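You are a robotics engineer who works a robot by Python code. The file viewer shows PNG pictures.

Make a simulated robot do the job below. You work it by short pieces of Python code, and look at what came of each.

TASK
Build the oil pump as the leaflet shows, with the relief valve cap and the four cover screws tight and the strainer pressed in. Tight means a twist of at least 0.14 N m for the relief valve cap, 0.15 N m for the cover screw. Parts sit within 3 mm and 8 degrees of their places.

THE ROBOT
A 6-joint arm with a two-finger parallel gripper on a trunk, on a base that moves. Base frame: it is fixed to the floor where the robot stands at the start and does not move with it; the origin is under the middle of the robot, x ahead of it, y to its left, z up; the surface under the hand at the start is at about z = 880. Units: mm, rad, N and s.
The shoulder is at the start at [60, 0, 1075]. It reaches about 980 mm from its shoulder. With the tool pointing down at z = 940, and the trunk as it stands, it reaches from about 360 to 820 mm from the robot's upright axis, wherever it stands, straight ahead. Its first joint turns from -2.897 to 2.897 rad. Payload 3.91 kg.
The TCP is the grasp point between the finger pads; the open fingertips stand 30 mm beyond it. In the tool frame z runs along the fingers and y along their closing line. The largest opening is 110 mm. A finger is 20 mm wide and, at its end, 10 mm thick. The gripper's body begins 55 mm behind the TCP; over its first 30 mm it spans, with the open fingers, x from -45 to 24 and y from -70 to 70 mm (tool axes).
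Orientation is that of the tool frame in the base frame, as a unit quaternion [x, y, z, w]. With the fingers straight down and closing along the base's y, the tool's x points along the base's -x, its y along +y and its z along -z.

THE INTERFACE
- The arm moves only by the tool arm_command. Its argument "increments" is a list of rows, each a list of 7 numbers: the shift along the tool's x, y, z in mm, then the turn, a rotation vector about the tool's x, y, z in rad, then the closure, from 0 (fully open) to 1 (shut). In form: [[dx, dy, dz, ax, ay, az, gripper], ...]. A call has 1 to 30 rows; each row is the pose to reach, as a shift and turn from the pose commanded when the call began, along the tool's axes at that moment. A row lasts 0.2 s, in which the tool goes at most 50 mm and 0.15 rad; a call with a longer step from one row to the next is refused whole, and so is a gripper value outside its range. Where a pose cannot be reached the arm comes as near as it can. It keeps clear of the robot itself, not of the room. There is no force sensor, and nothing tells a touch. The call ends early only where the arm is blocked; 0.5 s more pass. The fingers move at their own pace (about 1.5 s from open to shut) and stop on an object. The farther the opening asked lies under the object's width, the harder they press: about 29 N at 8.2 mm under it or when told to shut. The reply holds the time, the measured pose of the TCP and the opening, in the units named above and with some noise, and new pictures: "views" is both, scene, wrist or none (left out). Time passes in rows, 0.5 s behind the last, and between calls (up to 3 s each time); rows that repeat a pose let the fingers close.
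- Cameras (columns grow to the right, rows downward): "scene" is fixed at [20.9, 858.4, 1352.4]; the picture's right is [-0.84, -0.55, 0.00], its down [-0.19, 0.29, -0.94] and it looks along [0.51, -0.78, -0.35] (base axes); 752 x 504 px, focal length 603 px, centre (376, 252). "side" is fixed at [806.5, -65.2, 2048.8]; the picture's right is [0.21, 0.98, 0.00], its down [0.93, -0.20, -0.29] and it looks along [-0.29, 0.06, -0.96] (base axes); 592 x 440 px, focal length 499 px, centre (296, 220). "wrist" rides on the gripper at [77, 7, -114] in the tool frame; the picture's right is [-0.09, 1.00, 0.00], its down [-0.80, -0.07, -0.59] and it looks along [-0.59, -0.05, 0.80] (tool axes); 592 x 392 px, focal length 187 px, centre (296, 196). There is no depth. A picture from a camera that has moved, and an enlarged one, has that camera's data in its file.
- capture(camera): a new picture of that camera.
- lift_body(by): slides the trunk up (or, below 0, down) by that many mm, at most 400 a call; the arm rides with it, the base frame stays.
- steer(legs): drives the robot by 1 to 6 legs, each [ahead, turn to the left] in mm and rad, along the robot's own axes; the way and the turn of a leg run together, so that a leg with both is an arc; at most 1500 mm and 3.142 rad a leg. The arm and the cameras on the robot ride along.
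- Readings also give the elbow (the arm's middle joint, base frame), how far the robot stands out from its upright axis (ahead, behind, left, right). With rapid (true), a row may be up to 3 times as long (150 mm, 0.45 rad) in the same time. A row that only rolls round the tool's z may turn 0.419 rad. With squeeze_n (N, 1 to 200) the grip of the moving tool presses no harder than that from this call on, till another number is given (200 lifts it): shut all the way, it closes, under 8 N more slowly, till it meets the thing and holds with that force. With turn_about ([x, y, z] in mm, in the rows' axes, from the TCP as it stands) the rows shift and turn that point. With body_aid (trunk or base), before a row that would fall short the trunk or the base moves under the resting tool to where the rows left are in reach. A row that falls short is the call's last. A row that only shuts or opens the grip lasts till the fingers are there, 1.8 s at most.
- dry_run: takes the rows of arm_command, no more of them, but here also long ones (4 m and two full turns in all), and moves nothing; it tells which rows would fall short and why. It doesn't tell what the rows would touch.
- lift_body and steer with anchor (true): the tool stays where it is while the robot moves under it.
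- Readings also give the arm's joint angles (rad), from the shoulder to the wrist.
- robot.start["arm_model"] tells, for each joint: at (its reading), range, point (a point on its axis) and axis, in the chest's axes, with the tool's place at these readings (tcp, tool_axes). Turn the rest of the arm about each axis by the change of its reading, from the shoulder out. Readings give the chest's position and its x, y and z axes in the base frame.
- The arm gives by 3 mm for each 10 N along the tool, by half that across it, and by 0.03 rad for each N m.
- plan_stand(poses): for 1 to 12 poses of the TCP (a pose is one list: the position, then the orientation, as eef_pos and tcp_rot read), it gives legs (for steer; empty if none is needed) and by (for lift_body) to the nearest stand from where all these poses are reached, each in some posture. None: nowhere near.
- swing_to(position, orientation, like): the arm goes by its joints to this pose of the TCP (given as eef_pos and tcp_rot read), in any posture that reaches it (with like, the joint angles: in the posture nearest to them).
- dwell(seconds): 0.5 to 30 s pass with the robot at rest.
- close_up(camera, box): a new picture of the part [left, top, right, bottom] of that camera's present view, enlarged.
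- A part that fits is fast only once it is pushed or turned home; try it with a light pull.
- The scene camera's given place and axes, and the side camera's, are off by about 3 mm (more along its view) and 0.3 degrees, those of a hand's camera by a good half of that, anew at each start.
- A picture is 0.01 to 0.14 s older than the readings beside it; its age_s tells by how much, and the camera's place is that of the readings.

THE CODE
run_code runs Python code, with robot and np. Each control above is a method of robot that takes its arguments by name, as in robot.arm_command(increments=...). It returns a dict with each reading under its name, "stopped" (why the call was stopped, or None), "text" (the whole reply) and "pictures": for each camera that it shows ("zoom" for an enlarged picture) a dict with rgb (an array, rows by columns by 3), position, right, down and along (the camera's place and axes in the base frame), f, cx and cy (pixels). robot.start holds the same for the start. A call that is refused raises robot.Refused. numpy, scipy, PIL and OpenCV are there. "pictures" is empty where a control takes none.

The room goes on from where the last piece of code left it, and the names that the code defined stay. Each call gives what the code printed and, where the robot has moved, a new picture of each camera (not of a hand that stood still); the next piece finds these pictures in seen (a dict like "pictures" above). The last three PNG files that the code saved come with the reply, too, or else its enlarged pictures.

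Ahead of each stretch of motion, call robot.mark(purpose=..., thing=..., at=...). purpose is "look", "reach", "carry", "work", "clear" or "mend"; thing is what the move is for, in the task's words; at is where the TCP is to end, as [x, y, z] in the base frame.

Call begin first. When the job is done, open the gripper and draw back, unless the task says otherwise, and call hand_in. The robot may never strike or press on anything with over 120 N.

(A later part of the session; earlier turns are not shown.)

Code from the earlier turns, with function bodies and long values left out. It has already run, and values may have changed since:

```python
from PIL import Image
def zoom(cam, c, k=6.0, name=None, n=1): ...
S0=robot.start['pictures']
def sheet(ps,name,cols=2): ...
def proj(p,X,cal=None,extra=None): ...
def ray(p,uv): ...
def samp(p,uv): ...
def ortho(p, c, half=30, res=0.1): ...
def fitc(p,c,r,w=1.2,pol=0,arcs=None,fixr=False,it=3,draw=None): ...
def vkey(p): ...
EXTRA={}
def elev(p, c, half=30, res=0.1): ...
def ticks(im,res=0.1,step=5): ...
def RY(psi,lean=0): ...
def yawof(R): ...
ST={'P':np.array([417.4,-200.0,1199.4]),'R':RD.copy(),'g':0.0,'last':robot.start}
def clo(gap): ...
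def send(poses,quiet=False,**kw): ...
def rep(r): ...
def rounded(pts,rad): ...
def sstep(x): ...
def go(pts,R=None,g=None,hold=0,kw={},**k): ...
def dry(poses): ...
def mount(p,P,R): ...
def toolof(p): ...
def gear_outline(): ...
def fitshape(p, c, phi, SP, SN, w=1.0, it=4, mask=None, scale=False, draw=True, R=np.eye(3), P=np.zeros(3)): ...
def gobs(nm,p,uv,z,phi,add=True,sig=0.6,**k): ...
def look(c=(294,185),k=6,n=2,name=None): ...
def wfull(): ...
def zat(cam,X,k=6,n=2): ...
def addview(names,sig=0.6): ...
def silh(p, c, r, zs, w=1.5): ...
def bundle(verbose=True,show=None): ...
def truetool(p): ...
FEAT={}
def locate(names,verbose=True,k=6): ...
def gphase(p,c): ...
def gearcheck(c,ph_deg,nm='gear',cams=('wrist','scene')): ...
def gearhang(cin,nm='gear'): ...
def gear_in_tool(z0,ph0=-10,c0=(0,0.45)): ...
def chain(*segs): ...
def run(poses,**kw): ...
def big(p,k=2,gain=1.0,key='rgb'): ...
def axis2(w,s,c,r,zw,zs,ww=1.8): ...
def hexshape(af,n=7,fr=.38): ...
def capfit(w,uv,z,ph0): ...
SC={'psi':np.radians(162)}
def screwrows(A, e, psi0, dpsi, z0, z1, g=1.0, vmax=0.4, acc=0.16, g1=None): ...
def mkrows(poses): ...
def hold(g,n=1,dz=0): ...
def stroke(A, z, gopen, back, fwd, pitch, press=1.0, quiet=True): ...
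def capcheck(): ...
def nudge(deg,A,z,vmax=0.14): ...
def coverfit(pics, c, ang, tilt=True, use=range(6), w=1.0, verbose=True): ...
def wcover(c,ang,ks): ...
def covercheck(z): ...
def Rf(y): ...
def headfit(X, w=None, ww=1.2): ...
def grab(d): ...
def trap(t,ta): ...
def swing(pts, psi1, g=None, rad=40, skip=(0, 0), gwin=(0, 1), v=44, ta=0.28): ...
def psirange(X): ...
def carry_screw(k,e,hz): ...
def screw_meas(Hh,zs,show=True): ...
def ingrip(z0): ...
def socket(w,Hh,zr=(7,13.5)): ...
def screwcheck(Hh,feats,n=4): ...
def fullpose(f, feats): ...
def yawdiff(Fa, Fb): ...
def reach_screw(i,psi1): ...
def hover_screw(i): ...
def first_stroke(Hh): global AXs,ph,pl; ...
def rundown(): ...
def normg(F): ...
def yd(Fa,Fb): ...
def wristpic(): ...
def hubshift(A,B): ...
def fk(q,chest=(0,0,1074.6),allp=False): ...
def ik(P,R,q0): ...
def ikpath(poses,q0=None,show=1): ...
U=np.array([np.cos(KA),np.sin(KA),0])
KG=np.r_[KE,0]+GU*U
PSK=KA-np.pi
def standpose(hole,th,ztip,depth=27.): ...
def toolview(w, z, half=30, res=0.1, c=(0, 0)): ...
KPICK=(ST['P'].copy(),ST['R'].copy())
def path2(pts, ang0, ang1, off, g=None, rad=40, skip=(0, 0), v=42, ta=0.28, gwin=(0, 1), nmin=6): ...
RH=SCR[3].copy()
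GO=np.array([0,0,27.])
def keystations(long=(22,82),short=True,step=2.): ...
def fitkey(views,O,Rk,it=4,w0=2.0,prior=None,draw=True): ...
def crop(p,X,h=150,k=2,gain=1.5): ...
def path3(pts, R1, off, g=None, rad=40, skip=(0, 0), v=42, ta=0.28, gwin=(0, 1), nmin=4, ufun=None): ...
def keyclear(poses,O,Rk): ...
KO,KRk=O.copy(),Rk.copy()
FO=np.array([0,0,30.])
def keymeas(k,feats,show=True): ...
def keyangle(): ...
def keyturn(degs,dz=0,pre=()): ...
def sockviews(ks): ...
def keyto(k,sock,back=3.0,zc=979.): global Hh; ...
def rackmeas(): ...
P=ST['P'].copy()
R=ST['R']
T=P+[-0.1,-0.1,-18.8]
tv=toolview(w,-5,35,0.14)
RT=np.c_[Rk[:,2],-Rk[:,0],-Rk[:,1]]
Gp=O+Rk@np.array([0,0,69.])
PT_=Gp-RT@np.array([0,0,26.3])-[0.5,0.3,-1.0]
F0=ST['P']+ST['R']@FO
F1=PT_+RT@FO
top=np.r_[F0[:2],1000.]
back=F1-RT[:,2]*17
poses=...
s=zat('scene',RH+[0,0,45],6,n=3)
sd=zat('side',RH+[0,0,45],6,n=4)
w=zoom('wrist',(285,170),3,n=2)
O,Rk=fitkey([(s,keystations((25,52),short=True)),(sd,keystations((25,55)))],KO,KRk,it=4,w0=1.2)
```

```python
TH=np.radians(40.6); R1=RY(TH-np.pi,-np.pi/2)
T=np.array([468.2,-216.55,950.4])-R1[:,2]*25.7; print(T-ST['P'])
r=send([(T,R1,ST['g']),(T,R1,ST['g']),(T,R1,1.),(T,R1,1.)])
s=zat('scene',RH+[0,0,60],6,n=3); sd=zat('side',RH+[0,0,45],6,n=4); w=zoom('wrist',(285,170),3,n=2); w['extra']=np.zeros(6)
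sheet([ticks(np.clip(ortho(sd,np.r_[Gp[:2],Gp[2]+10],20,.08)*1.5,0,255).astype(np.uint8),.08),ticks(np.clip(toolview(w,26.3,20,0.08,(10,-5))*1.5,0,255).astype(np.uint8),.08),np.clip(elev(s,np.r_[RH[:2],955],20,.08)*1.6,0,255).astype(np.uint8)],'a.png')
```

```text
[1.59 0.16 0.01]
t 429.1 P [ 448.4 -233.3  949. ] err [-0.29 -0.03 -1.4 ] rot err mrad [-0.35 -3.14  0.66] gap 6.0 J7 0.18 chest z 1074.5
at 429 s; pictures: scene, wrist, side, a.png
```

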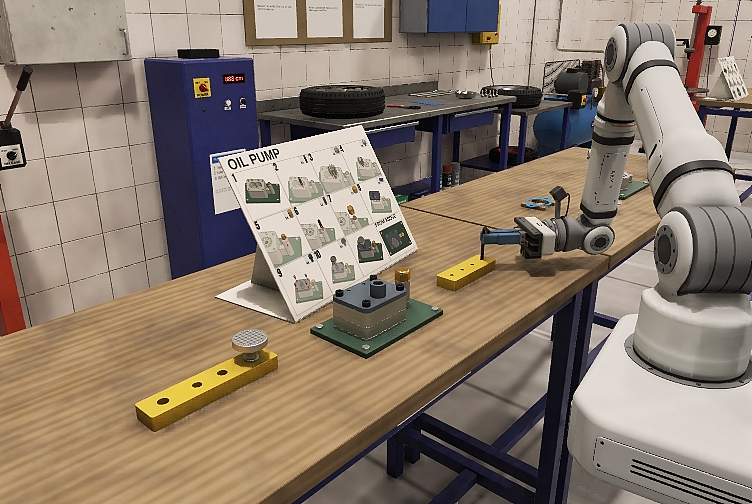

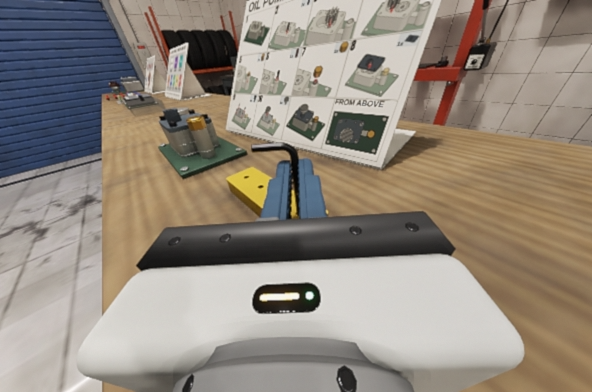

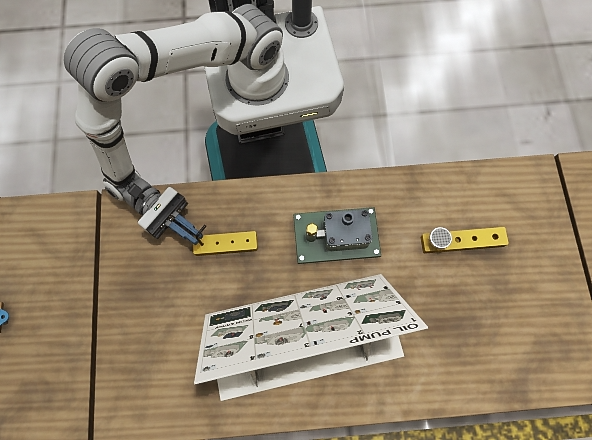

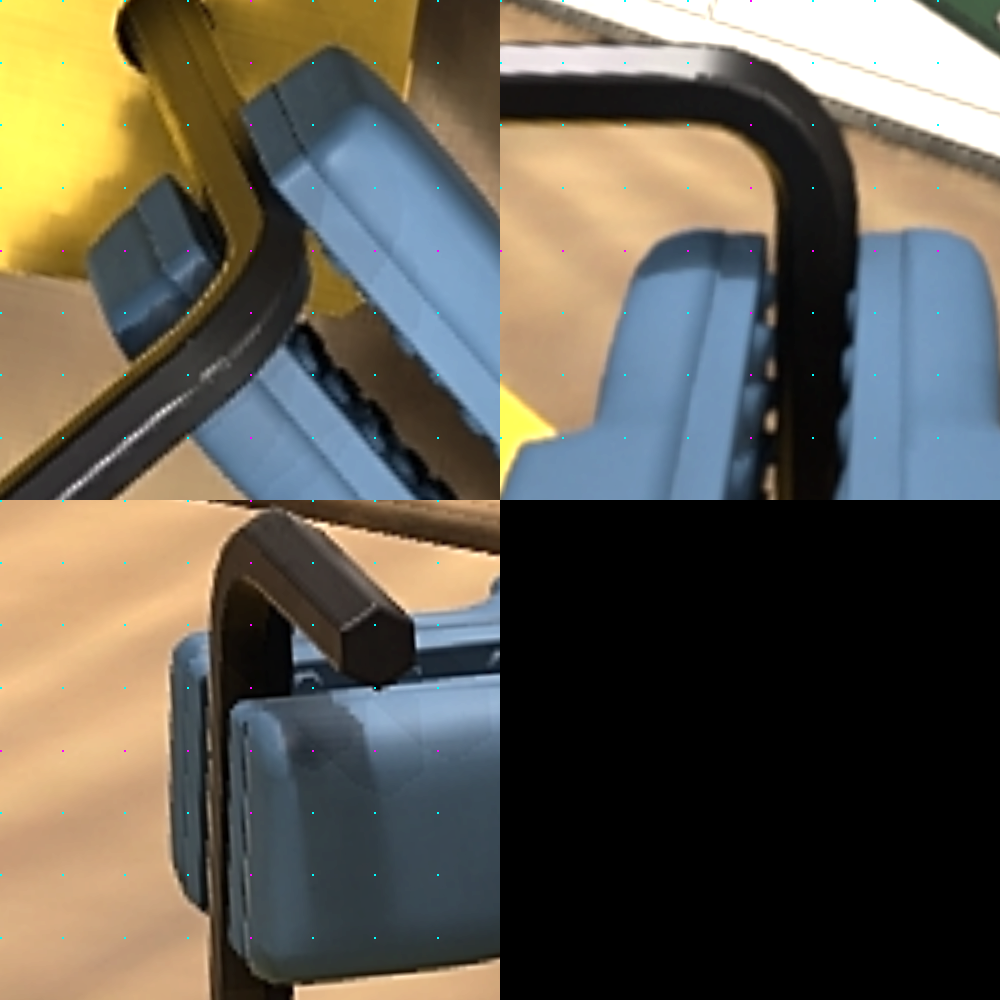

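```python
Gp=ST['P']+ST['R']@GO; Ge=KPICK[0]+KPICK[1]@GO+[0,0,0.8]
poses=path2([Gp+[0,0,72],Ge+[-5,3,95],Ge+[0,0,5]],(TH-np.pi,-np.pi/2),(PSK,0),GO,rad=[42,70],skip=(3,2))
poses+=[(Ge+[0,0,d]-KPICK[1]@GO,KPICK[1],1.) for d in (1.6,0)]
print(len(poses),np.round([P+R@np.array([-69,0,27]) for P,R,g in poses]).tolist()); Q=ikpath(poses,show=0)
robot.mark(purpose='carry',thing='hex key',at=[float(x) for x in poses[-1][0]])
r=run(poses); SC['psi']=PSK
s=zat('scene',KG-[0,0,22],6,n=3); w=zoom('wrist',(290,175),4,n=2); w['extra']=np.zeros(6)
sheet([ticks(np.clip(toolview(w,27.0,40,0.13)*1.8,0,255).astype(np.uint8),0.13),np.clip(elev(s,np.r_[KG[:2],895]-20*U,50,0.125)*1.5,0,255).astype(np.uint8)],'a.png')
```

```text
20 [[469.0, -216.0, 885.0], [469.0, -216.0, 894.0], [469.0, -216.0, 910.0], [470.0, -220.0, 932.0], [481.0, -237.0, 949.0], [500.0, -260.0, 948.0], [519.0, -283.0, 947.0], [538.0, -305.0, 947.0], [558.0, -326.0, 948.0], [578.0, -347.0, 950.0], [599.0, -367.0, 953.0], [620.0, -386.0, 953.0], [638.0, -401.0, 943.0], [648.0, -409.0, 928.0], [650.0, -411.0, 915.0], [651.0, -411.0, 902.0], [652.0, -412.0, 893.0], [652.0, -412.0, 890.0], [652.0, -412.0, 886.0], [652.0, -412.0, 885.0]]
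t 433.4 P [ 712.9 -378.9  910.8] err [ 0.47 -0.53 -0.8 ] rot err mrad [0.  0.  2.2] gap 6.0 J7 2.11 chest z 1074.6
at 433 s; pictures: scene, wrist, side, a.png
```

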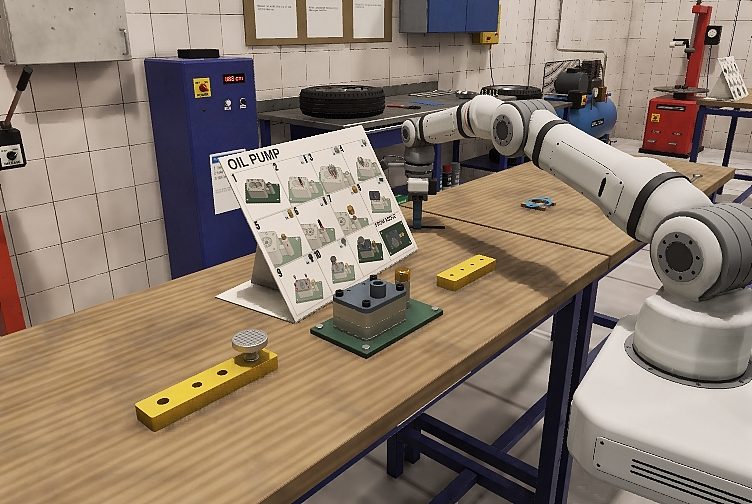

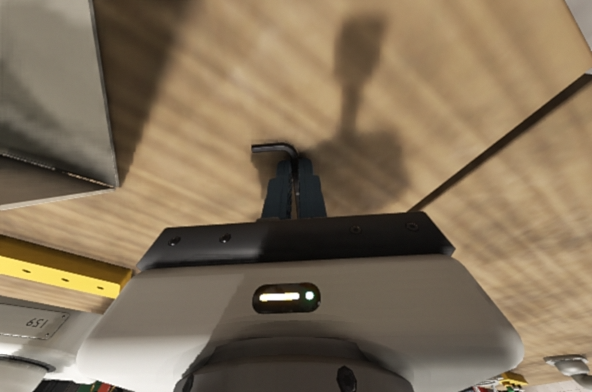

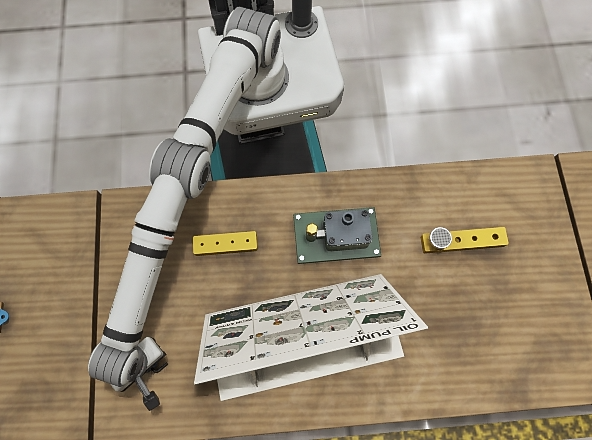

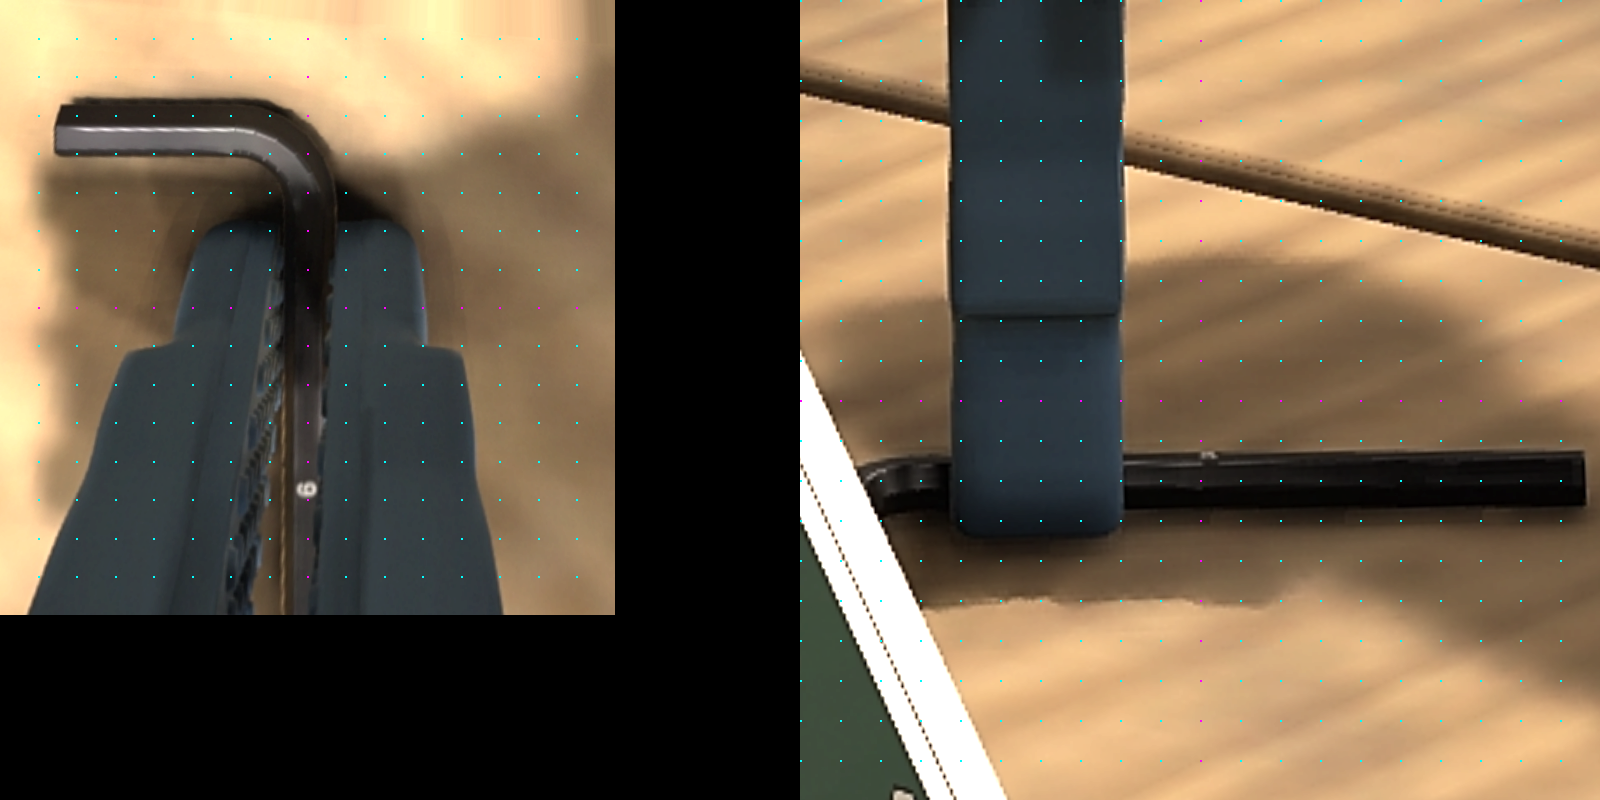

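```python
STR=np.array([583.4,328,936.5])
def leafpt(p,u):
    o,d=ray(p,u); n_=np.array([260,0,-153.]); return o+d*((np.array([629,0,885])-o)@n_)/(d@n_)
def leafview(p,c,half=45,res=0.12):
    up=np.array([153,0,260.]); up/=np.linalg.norm(up); rt=np.array([0,-1.,0]); n=int(2*half/res); t=(np.arange(n)-(n-1)/2)*res
    X=c+t[None,:,None]*rt-t[:,None,None]*up; return samp(p,proj(p,X)).astype(np.uint8)
f=dict(S0['scene'],cam='scene'); c=leafpt(f,np.array([397,238.])); s=zat('scene',c,6,n=5)
sd=zat('side',STR,6,n=5); s2=zat('scene',STR-[0,0,20],6,n=3)
sheet([np.clip(leafview(s,c)*1.6,0,255).astype(np.uint8),ticks(ortho(sd,STR,32,0.0853),0.0853),elev(s2,STR-[0,0,22],36,0.096)],'a.png')
print(fitc(sd,STR,25,2.0,0,None,it=4)); print(silh(s2,STR,25,[930,932],2.0),silh(s2,STR,8,[908,911,914],2.0))
```

```text
(array([583.31, 328.15, 936.5 ]), np.float64(24.513923508557074), np.float64(0.069109468610419))
(array([-0.69, -0.73,  0.  ]), array([[930.  ,  -0.18,  24.98],
       [932.  ,  -0.21,  24.97]])) (array([-0.69, -0.73,  0.  ]), array([[908.  ,  -0.2 ,   7.92],
       [911.  ,  -0.19,   7.99],
       [914.  ,  -1.03,   8.81]]))
at 433 s; pictures: a.png
```

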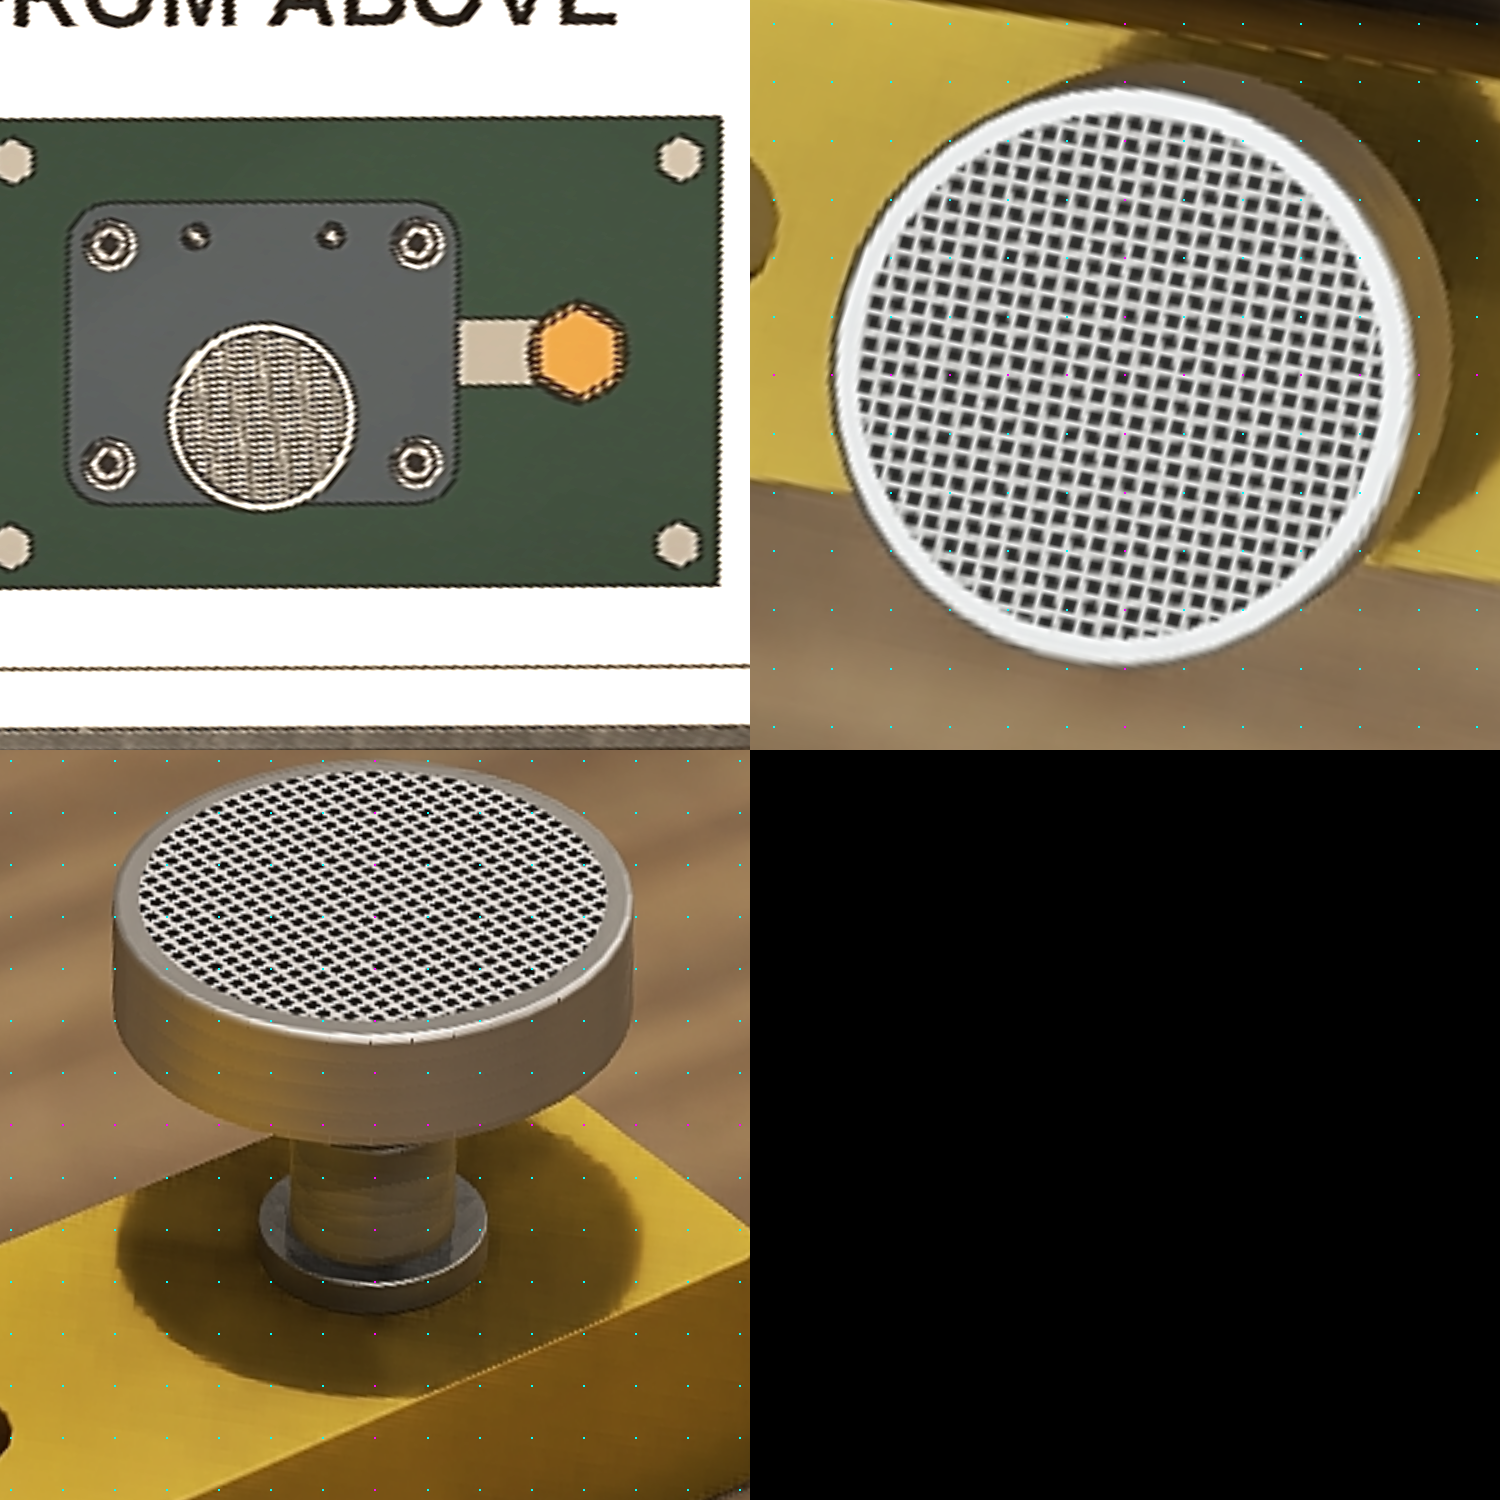

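```python
STR=np.array([583.4,328.2,936.5]); P=ST['P'].copy(); R=ST['R']
robot.mark(purpose='clear',thing='hex key',at=[float(x) for x in P+[0,0,60]])
r=send([(P+[0,0,-0.5],R,1.),(P+[0,0,-0.5],R,clo(22)),(P+[0,0,-0.5],R,clo(22))],quiet=True)
G=STR+[0.4,-0.3,38]; psi1=np.radians(-105)
poses=swing([[P[0],P[1],1005],[560,-240,1035],[G[0],G[1],1030],G],psi1,g=clo(66),rad=[55,130,48],skip=(3,2),gwin=(0.15,0.8),v=46,ta=0.22)
print(len(poses),np.round([p[0] for p in poses]).tolist()); Q=ikpath(poses,show=0); print(np.abs(Q[:,6]).max())
robot.mark(purpose='reach',thing='strainer',at=[float(STR[0]),float(STR[1]),955.])
r=run(poses); SC['psi']=psi1
w=zat('wrist',STR,3,n=3); w['extra']=np.zeros(6); P,R=truetool(w)
cc,rr,res=fitc(w,STR,24.5,2.5,0,None,it=5,draw=w['dr']); print('disc',cc,rr,res,'in tool',R.T@(cc-P))
s=zat('scene',STR+[0,0,0],4,n=2); sd=zat('side',np.array([700,-378,883.]),6,n=2)
sheet([w['dr'],s['rgb'],sd['rgb']],'a.png')
```

```text
25 [[712.0, -378.0, 915.0], [712.0, -378.0, 927.0], [712.0, -378.0, 948.0], [710.0, -376.0, 976.0], [693.0, -361.0, 1004.0], [662.0, -332.0, 1015.0], [629.0, -302.0, 1021.0], [601.0, -267.0, 1027.0], [581.0, -227.0, 1031.0], [570.0, -184.0, 1033.0], [565.0, -139.0, 1034.0], [566.0, -94.0, 1034.0], [568.0, -50.0, 1033.0], [570.0, -5.0, 1033.0], [572.0, 40.0, 1033.0], [574.0, 85.0, 1032.0], [576.0, 130.0, 1032.0], [577.0, 175.0, 1031.0], [579.0, 220.0, 1031.0], [581.0, 263.0, 1031.0], [583.0, 300.0, 1028.0], [584.0, 322.0, 1010.0], [584.0, 327.0, 991.0], [584.0, 328.0, 979.0], [584.0, 328.0, 974.0]]
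2.4077125040954552
t 440.0 P [584.9 327.1 974.1] err [ 1.1 -0.8 -0.4] rot err mrad [-2.8   0.37 -2.  ] gap 65.9 J7 2.398 chest z 1074.5
disc [584.56 327.63 936.5 ] 24.588029398862037 0.06629164511147145 in tool [ 1.07  0.74 38.54]
at 440 s; pictures: scene, wrist, side, a.png
```

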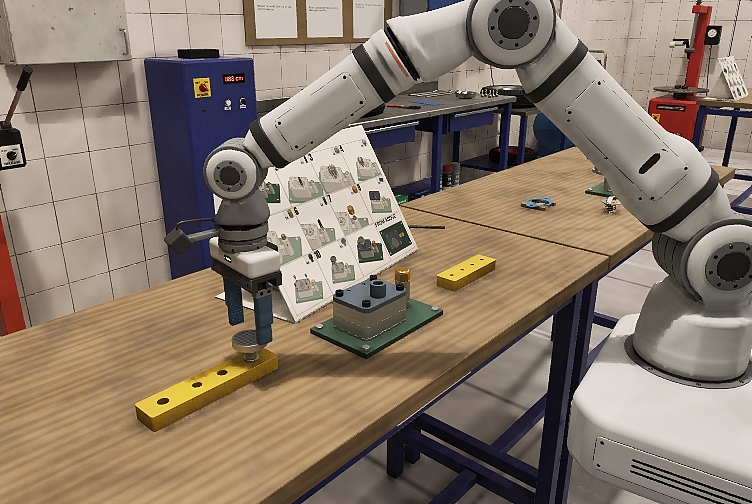

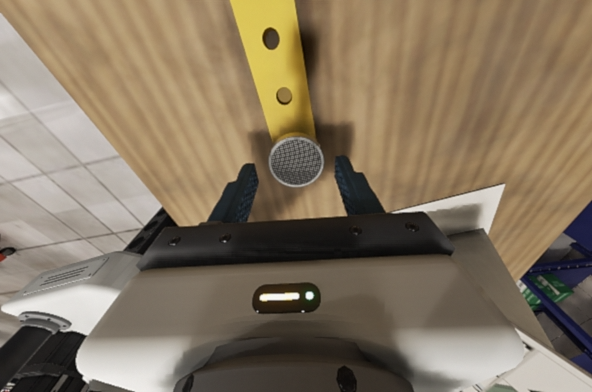

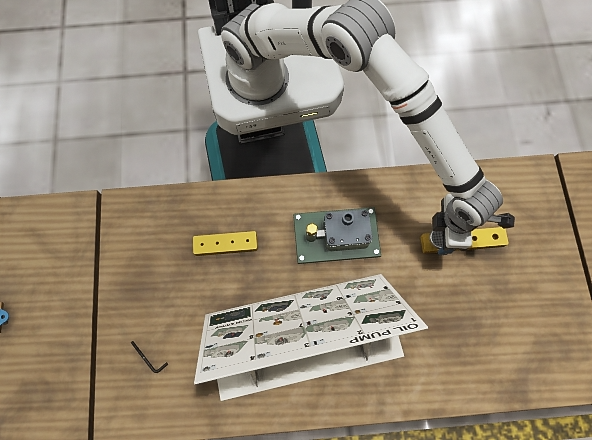

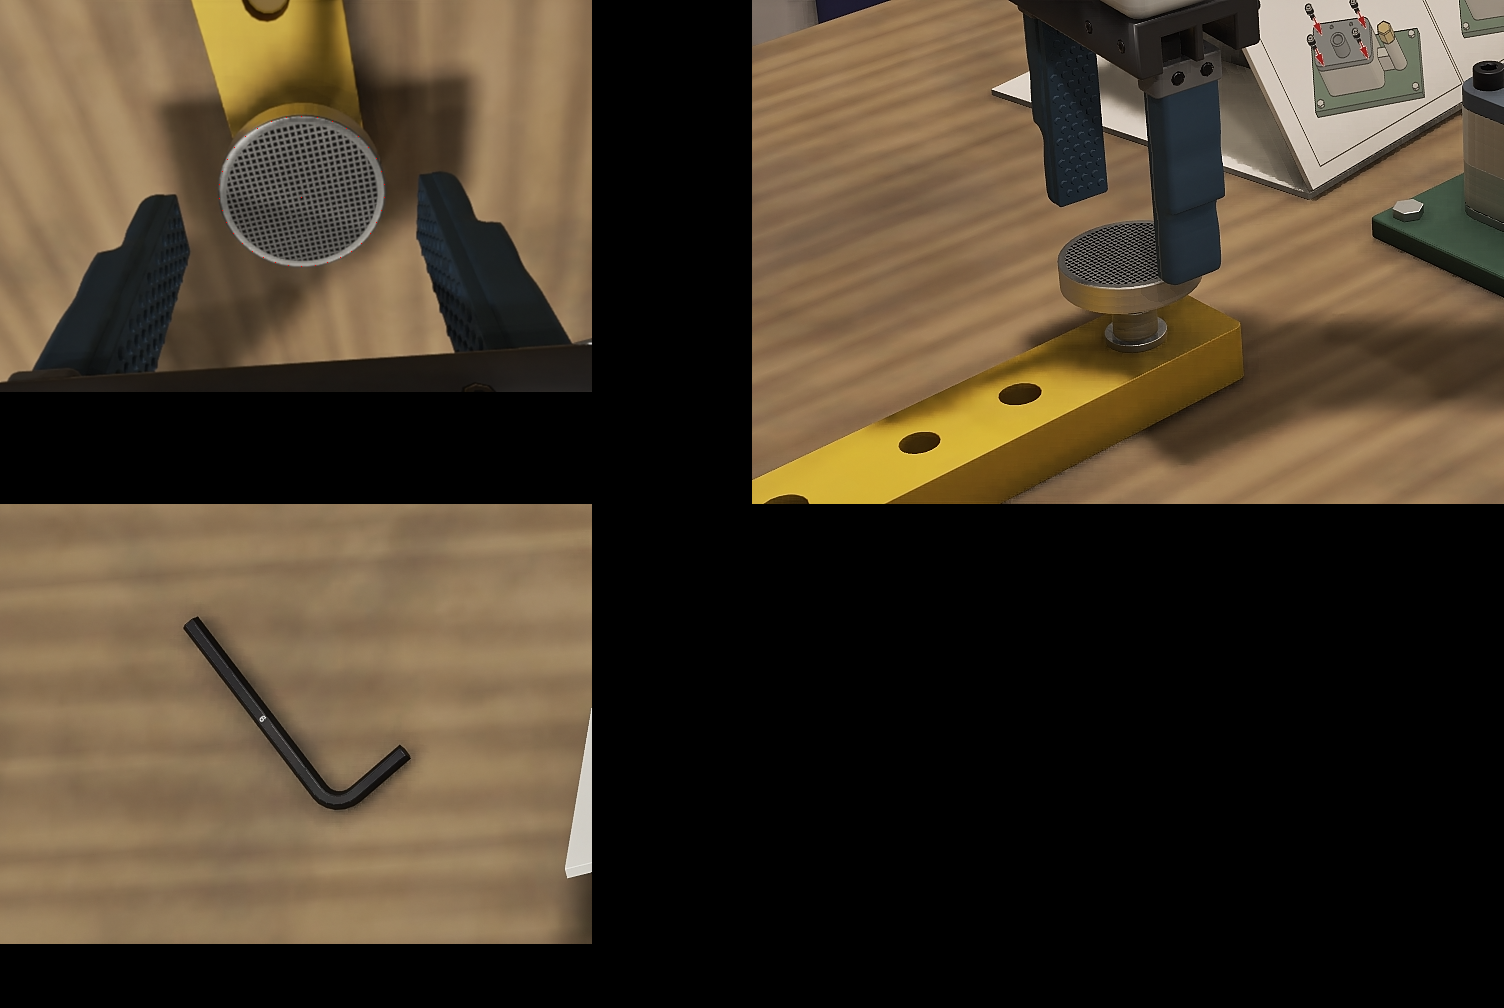

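```python
grab([0.6,0.4,24.0])
w=zoom('wrist',(296,180),3,n=3); w['extra']=np.zeros(6); w['dr']=w['rgb'].copy(); P,R=truetool(w); d=np.degrees(yawof(R))
cc,rr,res=fitc(w,P+R@np.array([0,0,14.2]),24.5,2.0,0,[(d-60,d+60),(d+120,d+240)],it=5,draw=w['dr']); print('disc',cc,rr,res,'in tool',R.T@(cc-P))
s=zat('scene',STR+[0,0,-10],5,n=2); SG=(ST['P'].copy(),R.T@(cc-P))
sheet([w['dr'],s['rgb']],'a.png')
```

```text
t 442.4 P [584.6 328.6 949.4] err [ 0.26  0.22 -1.1 ] rot err mrad [-2.8   0.37 -2.  ] gap 48.0 J7 2.398 chest z 1074.6
disc [585.08 329.22 936.02] 24.456996343359446 0.04169094642764293 in tool [ 0.39 -0.1  14.2 ]
at 442 s; pictures: scene, wrist, side, a.png
```

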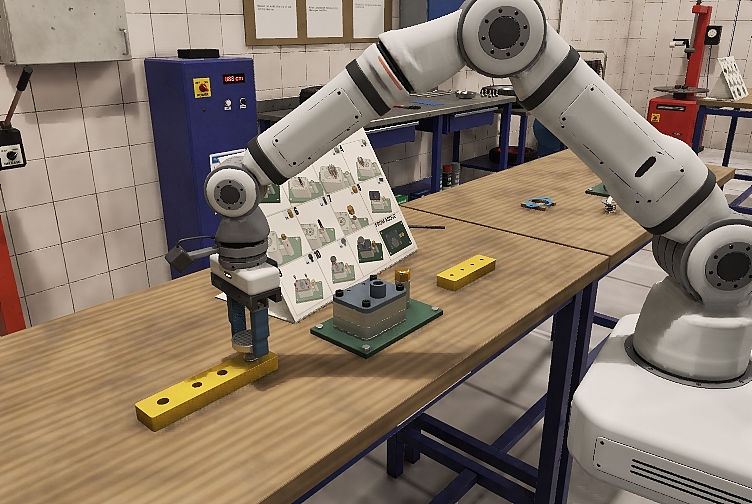

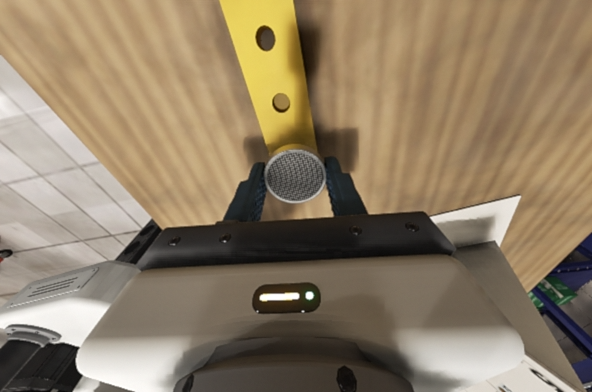

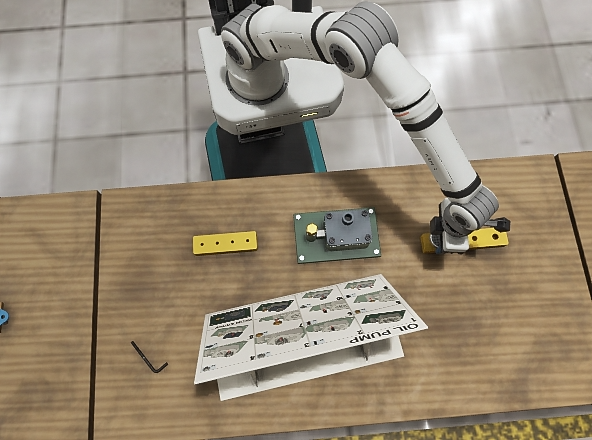

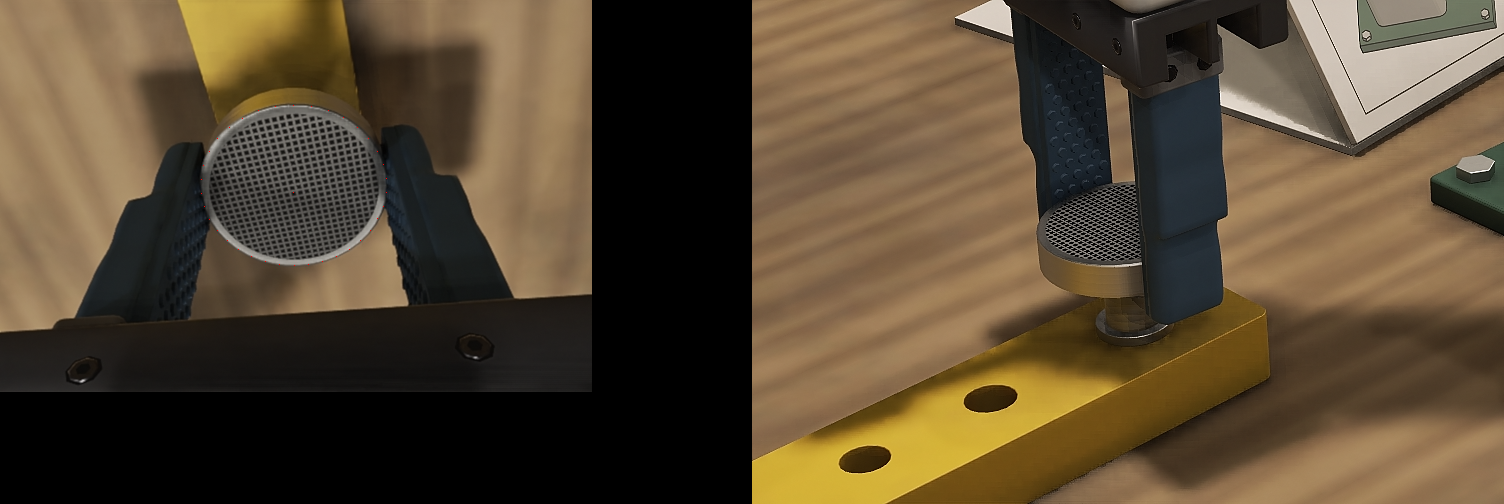

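```python
BOSS=np.array([498.1,126.4,968.7]); P=ST['P'].copy(); R=ST['R']
T=BOSS+[0.6,0.1,73.8]-R@np.array([0.3,-0.1,0])
poses=swing([[P[0],P[1],1068],[T[0],T[1],1066],T],SC['psi'],rad=[70,22],v=40,ta=0.3)
print(len(poses),np.round([p[0] for p in poses]).tolist())
robot.mark(purpose='carry',thing='strainer',at=[float(T[0]),float(T[1]),1017.])
r=run(poses)
f=wfull(); print({k:np.round(proj(f,v[0])) for k,v in FEAT.items() if k[0]=='h' or k in('c4','c5')})
s=zat('scene',BOSS+[0,0,25],6,n=4); Image.fromarray(np.clip(elev(s,BOSS+[0,0,25],42,.09)*1.4,0,255).astype(np.uint8)).save('a.png')
```

```text
12 [[584.0, 328.0, 956.0], [584.0, 328.0, 972.0], [584.0, 328.0, 999.0], [582.0, 322.0, 1035.0], [571.0, 297.0, 1061.0], [556.0, 262.0, 1067.0], [541.0, 226.0, 1067.0], [526.0, 191.0, 1067.0], [512.0, 157.0, 1066.0], [501.0, 133.0, 1062.0], [499.0, 126.0, 1048.0], [499.0, 126.0, 1042.0]]
t 445.3 P [ 499.4  124.3 1040.8] err [ 0.68 -1.88 -1.7 ] rot err mrad [-2.8   0.37 -2.  ] gap 48.0 J7 2.115 chest z 1074.6
{'c4': array([335., 116.]), 'c5': array([338., 148.]), 'h0': array([332.,  93.]), 'h1': array([339., 169.]), 'h3': array([273., 108.]), 'h2': array([292., 178.])}
at 445 s; pictures: scene, wrist, side, a.png
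```

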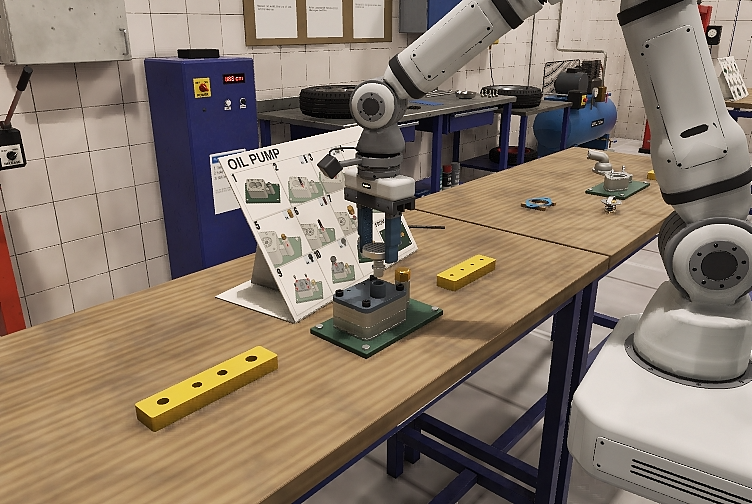

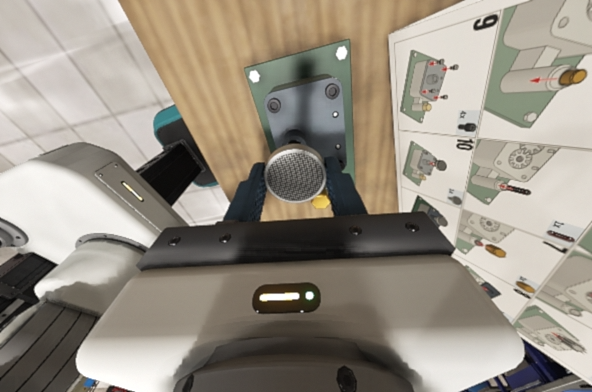

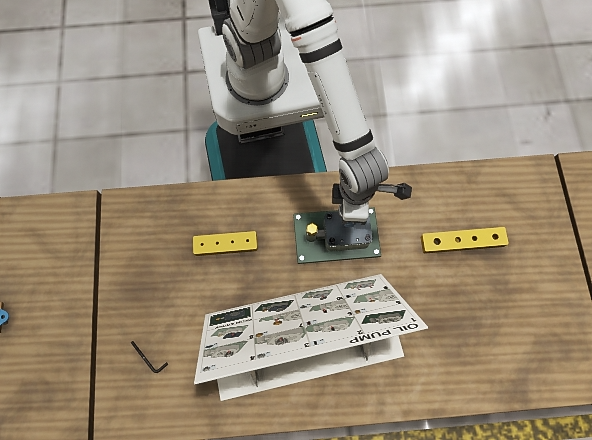

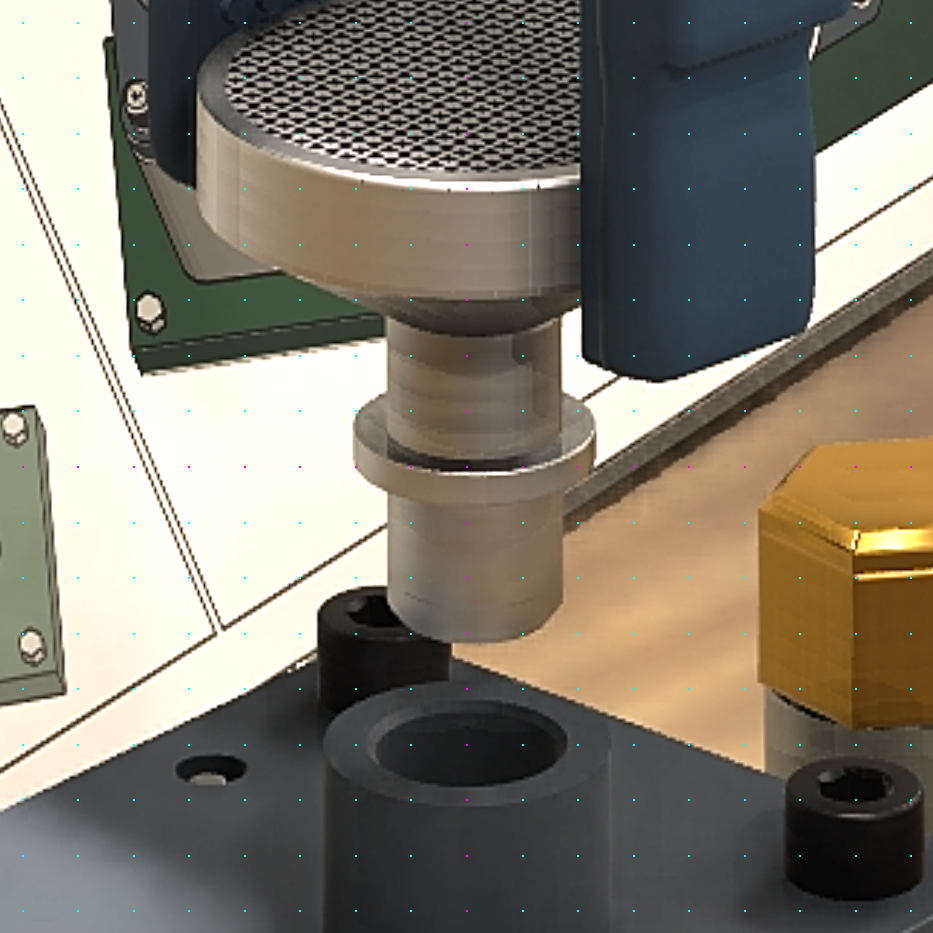

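```python
def strmeas(zs=None):
    P,R=locate(['h0','h3','c4'])
    w=zoom('wrist',(296,172),5,n=3); w['extra']=EXTRA[vkey(w)]; w['dr']=w['rgb'].copy(); d=np.degrees(yawof(R))
    cc,rr,res=fitc(w,P+R@np.array([0,0,14.2]),24.5,2.0,0,[(d-60,d+60),(d+120,d+240)],it=5,draw=w['dr']); print('disc',cc-BOSS,rr,res,'in tool',R.T@(cc-P))
    s=zat('scene',BOSS+[0,0,25],6,n=4); zc=P[2]-48.7
    rt,e1=silh(s,BOSS,8,zc+np.array([-8,-6,9,11.]),2.0); rt,e2=silh(s,BOSS,11,[zc+1.5],2.0); rt,e3=silh(s,BOSS,13,[962,965],1.0)
    print(rt,'tube/neck',e1[:,1],e1[:,2],'collar',e2[0],'boss',e3[:,1],e3[:,2])
    return s,w,P,R
s,w,P,R=strmeas()
sheet([big(w,1.3,1.5,'dr'),np.clip(elev(s,BOSS+[0,0,15],25,.07)*1.6,0,255).astype(np.uint8)],'a.png')
```

```text
tool [ 498.6   124.51 1041.78] body [-16.45  -1.57 102.91] err [-0.12 -1.67 -0.72] rot [-2.42  0.2  -2.9 ] px res 0.9083985384096422 extra [-0.57 -0.97  1.1 ]
disc [ 0.52 -1.48 58.88] 24.493137780550253 0.037582508121342784 in tool [ 0.43 -0.1  14.2 ]
[-0.84 -0.55  0.  ] tube/neck [0.78 0.78 0.71 0.7 ] [7.9  7.9  7.87 7.86] collar [994.58   0.71  10.93] boss [0.01 0.02] [12.77 12.72]
at 445 s; pictures: a.png
```

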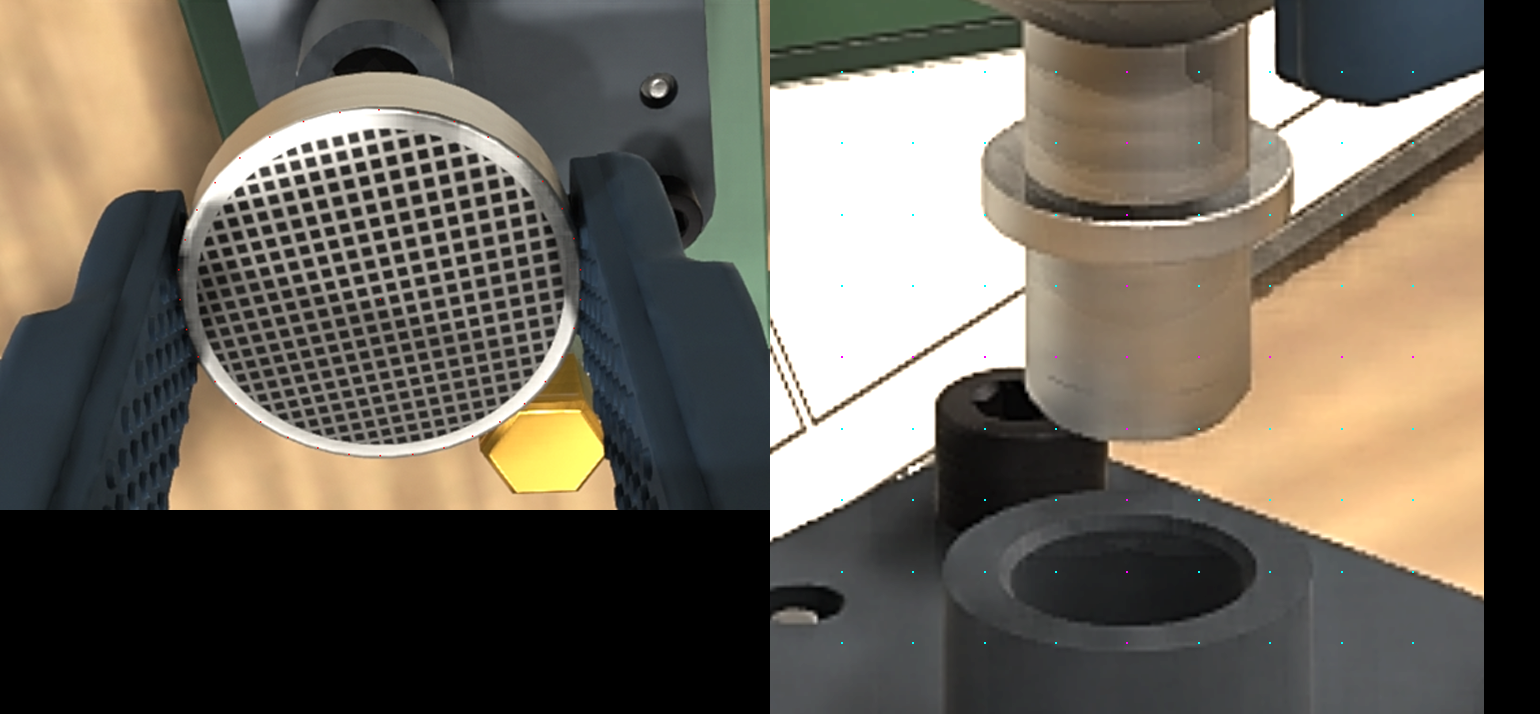

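```python
P=ST['P'].copy(); R=ST['R']; d0=np.array([0.1,0.7,0])
r=send([(P+d0+[0,0,-d],R,1.) for d in (2.5,7,10.5,13,15.5)])
s,w,P,R=strmeas()
sheet([big(w,1.3,1.5,'dr'),np.clip(elev(s,BOSS+[0,0,15],25,.07)*1.6,0,255).astype(np.uint8)],'a.png')
```

```text
t 446.6 P [ 498.5  127.6 1025.7] err [-0.32  0.72 -1.3 ] rot err mrad [-2.8   0.37 -2.  ] gap 48.0 J7 2.121 chest z 1074.5
tool [ 498.16  126.81 1026.27] body [-17.2    0.65  87.4 ] err [-0.66 -0.07 -0.73] rot [-2.24 -2.36 -2.69] px res 0.8372765671412026 extra [-0.92 -0.59  0.37]
disc [ 0.11  0.81 43.37] 24.49117164900908 0.03992532333065135 in tool [ 0.42 -0.09 14.2 ]
[-0.84 -0.55  0.  ] tube/neck [-0.23 -0.23  0.62  0.51] [7.95 7.95 8.8  8.69] collar [979.07  -0.26  11.06] boss [0.03 0.03] [12.75 12.71]
at 447 s; pictures: scene, wrist, side, a.png
```

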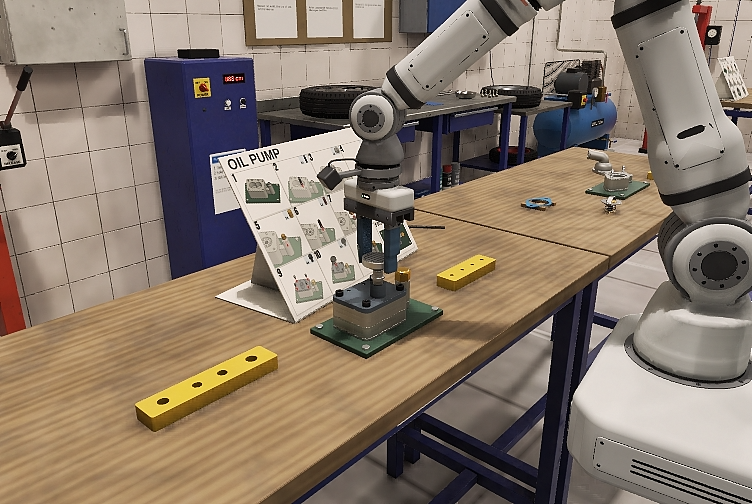

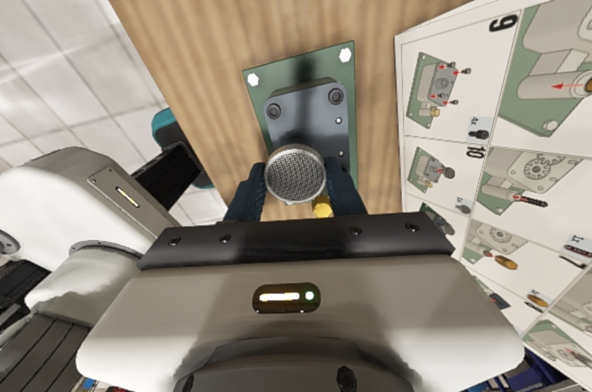

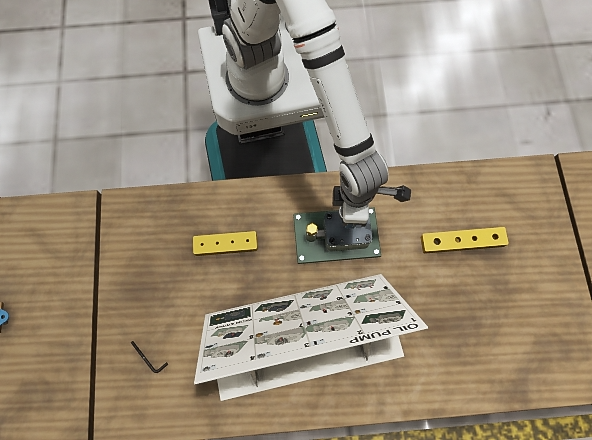

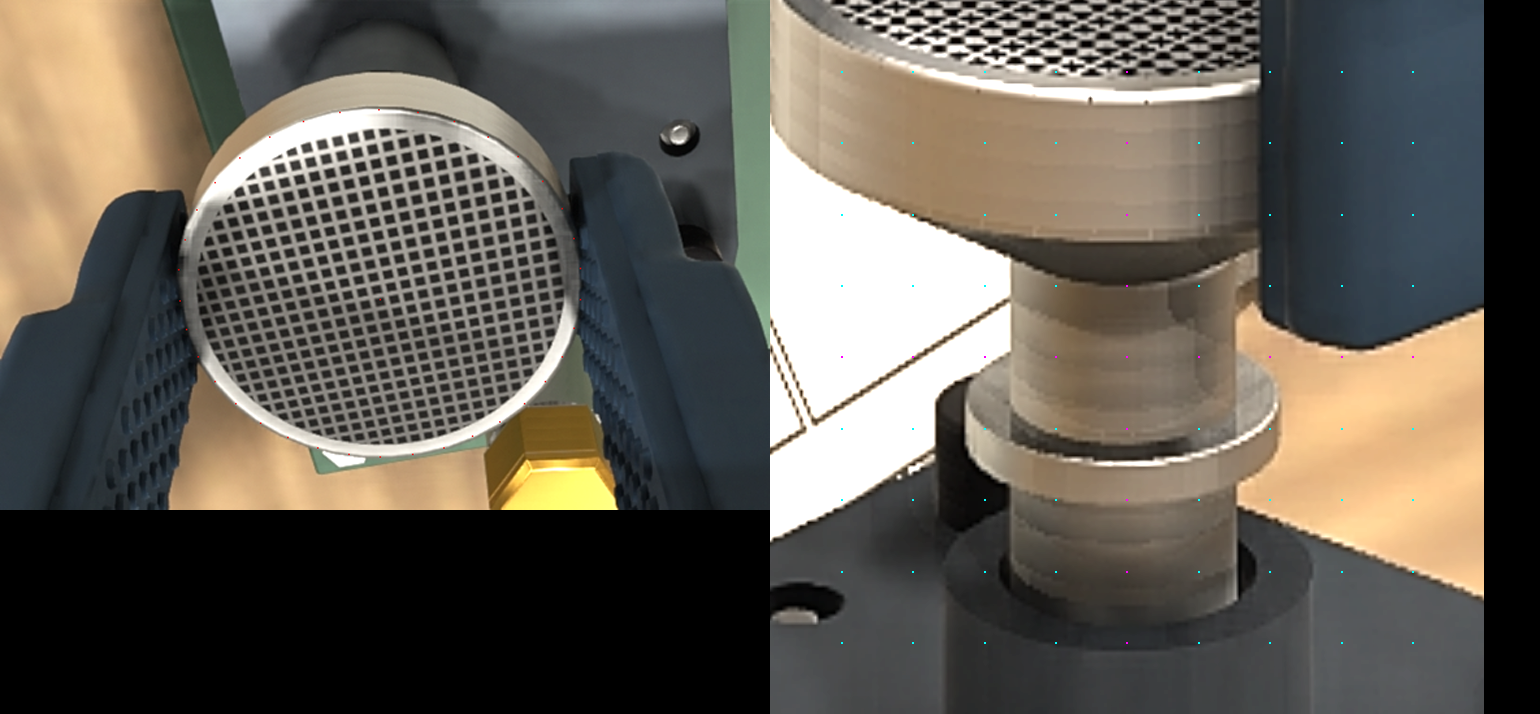

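```python
P=ST['P'].copy(); R=ST['R']; d0=np.array([0.05,-0.35,0]); ZHOME=P[2]-9.2+0.0
robot.mark(purpose='work',thing='strainer',at=[float(P[0]),float(P[1]),float(ZHOME)])
r=send([(P+d0+[0,0,-d],R,1.) for d in (3,7,10.5,13,15)])
s,w,P,R=strmeas()
sheet([big(w,1.3,1.5,'dr'),np.clip(elev(s,BOSS+[0,0,15],25,.07)*1.6,0,255).astype(np.uint8)],'a.png')
```

```text
t 447.7 P [ 499.4  126.7 1016.1] err [0.53 0.17 4.1 ] rot err mrad [-1.59 -1.22 -2.  ] gap 48.0 J7 2.121 chest z 1075.6
tool [ 497.89  126.55 1017.05] body [-17.43   0.36  78.18] err [-0.97  0.02  5.05] rot [-3.76 -4.24 -3.21] px res 0.839495436776815 extra [-0.06 -0.39  0.49]
disc [-0.1   0.5  34.15] 24.50472696716365 0.050576330674319436 in tool [ 0.4  -0.06 14.2 ]
[-0.84 -0.55  0.  ] tube/neck [-0.78 -1.35  0.02  0.9 ] [8.96 8.35 7.92 8.82] collar [969.85   0.    10.92] boss [0.06 0.05] [12.74 12.71]
at 448 s; pictures: scene, wrist, side, a.png
```

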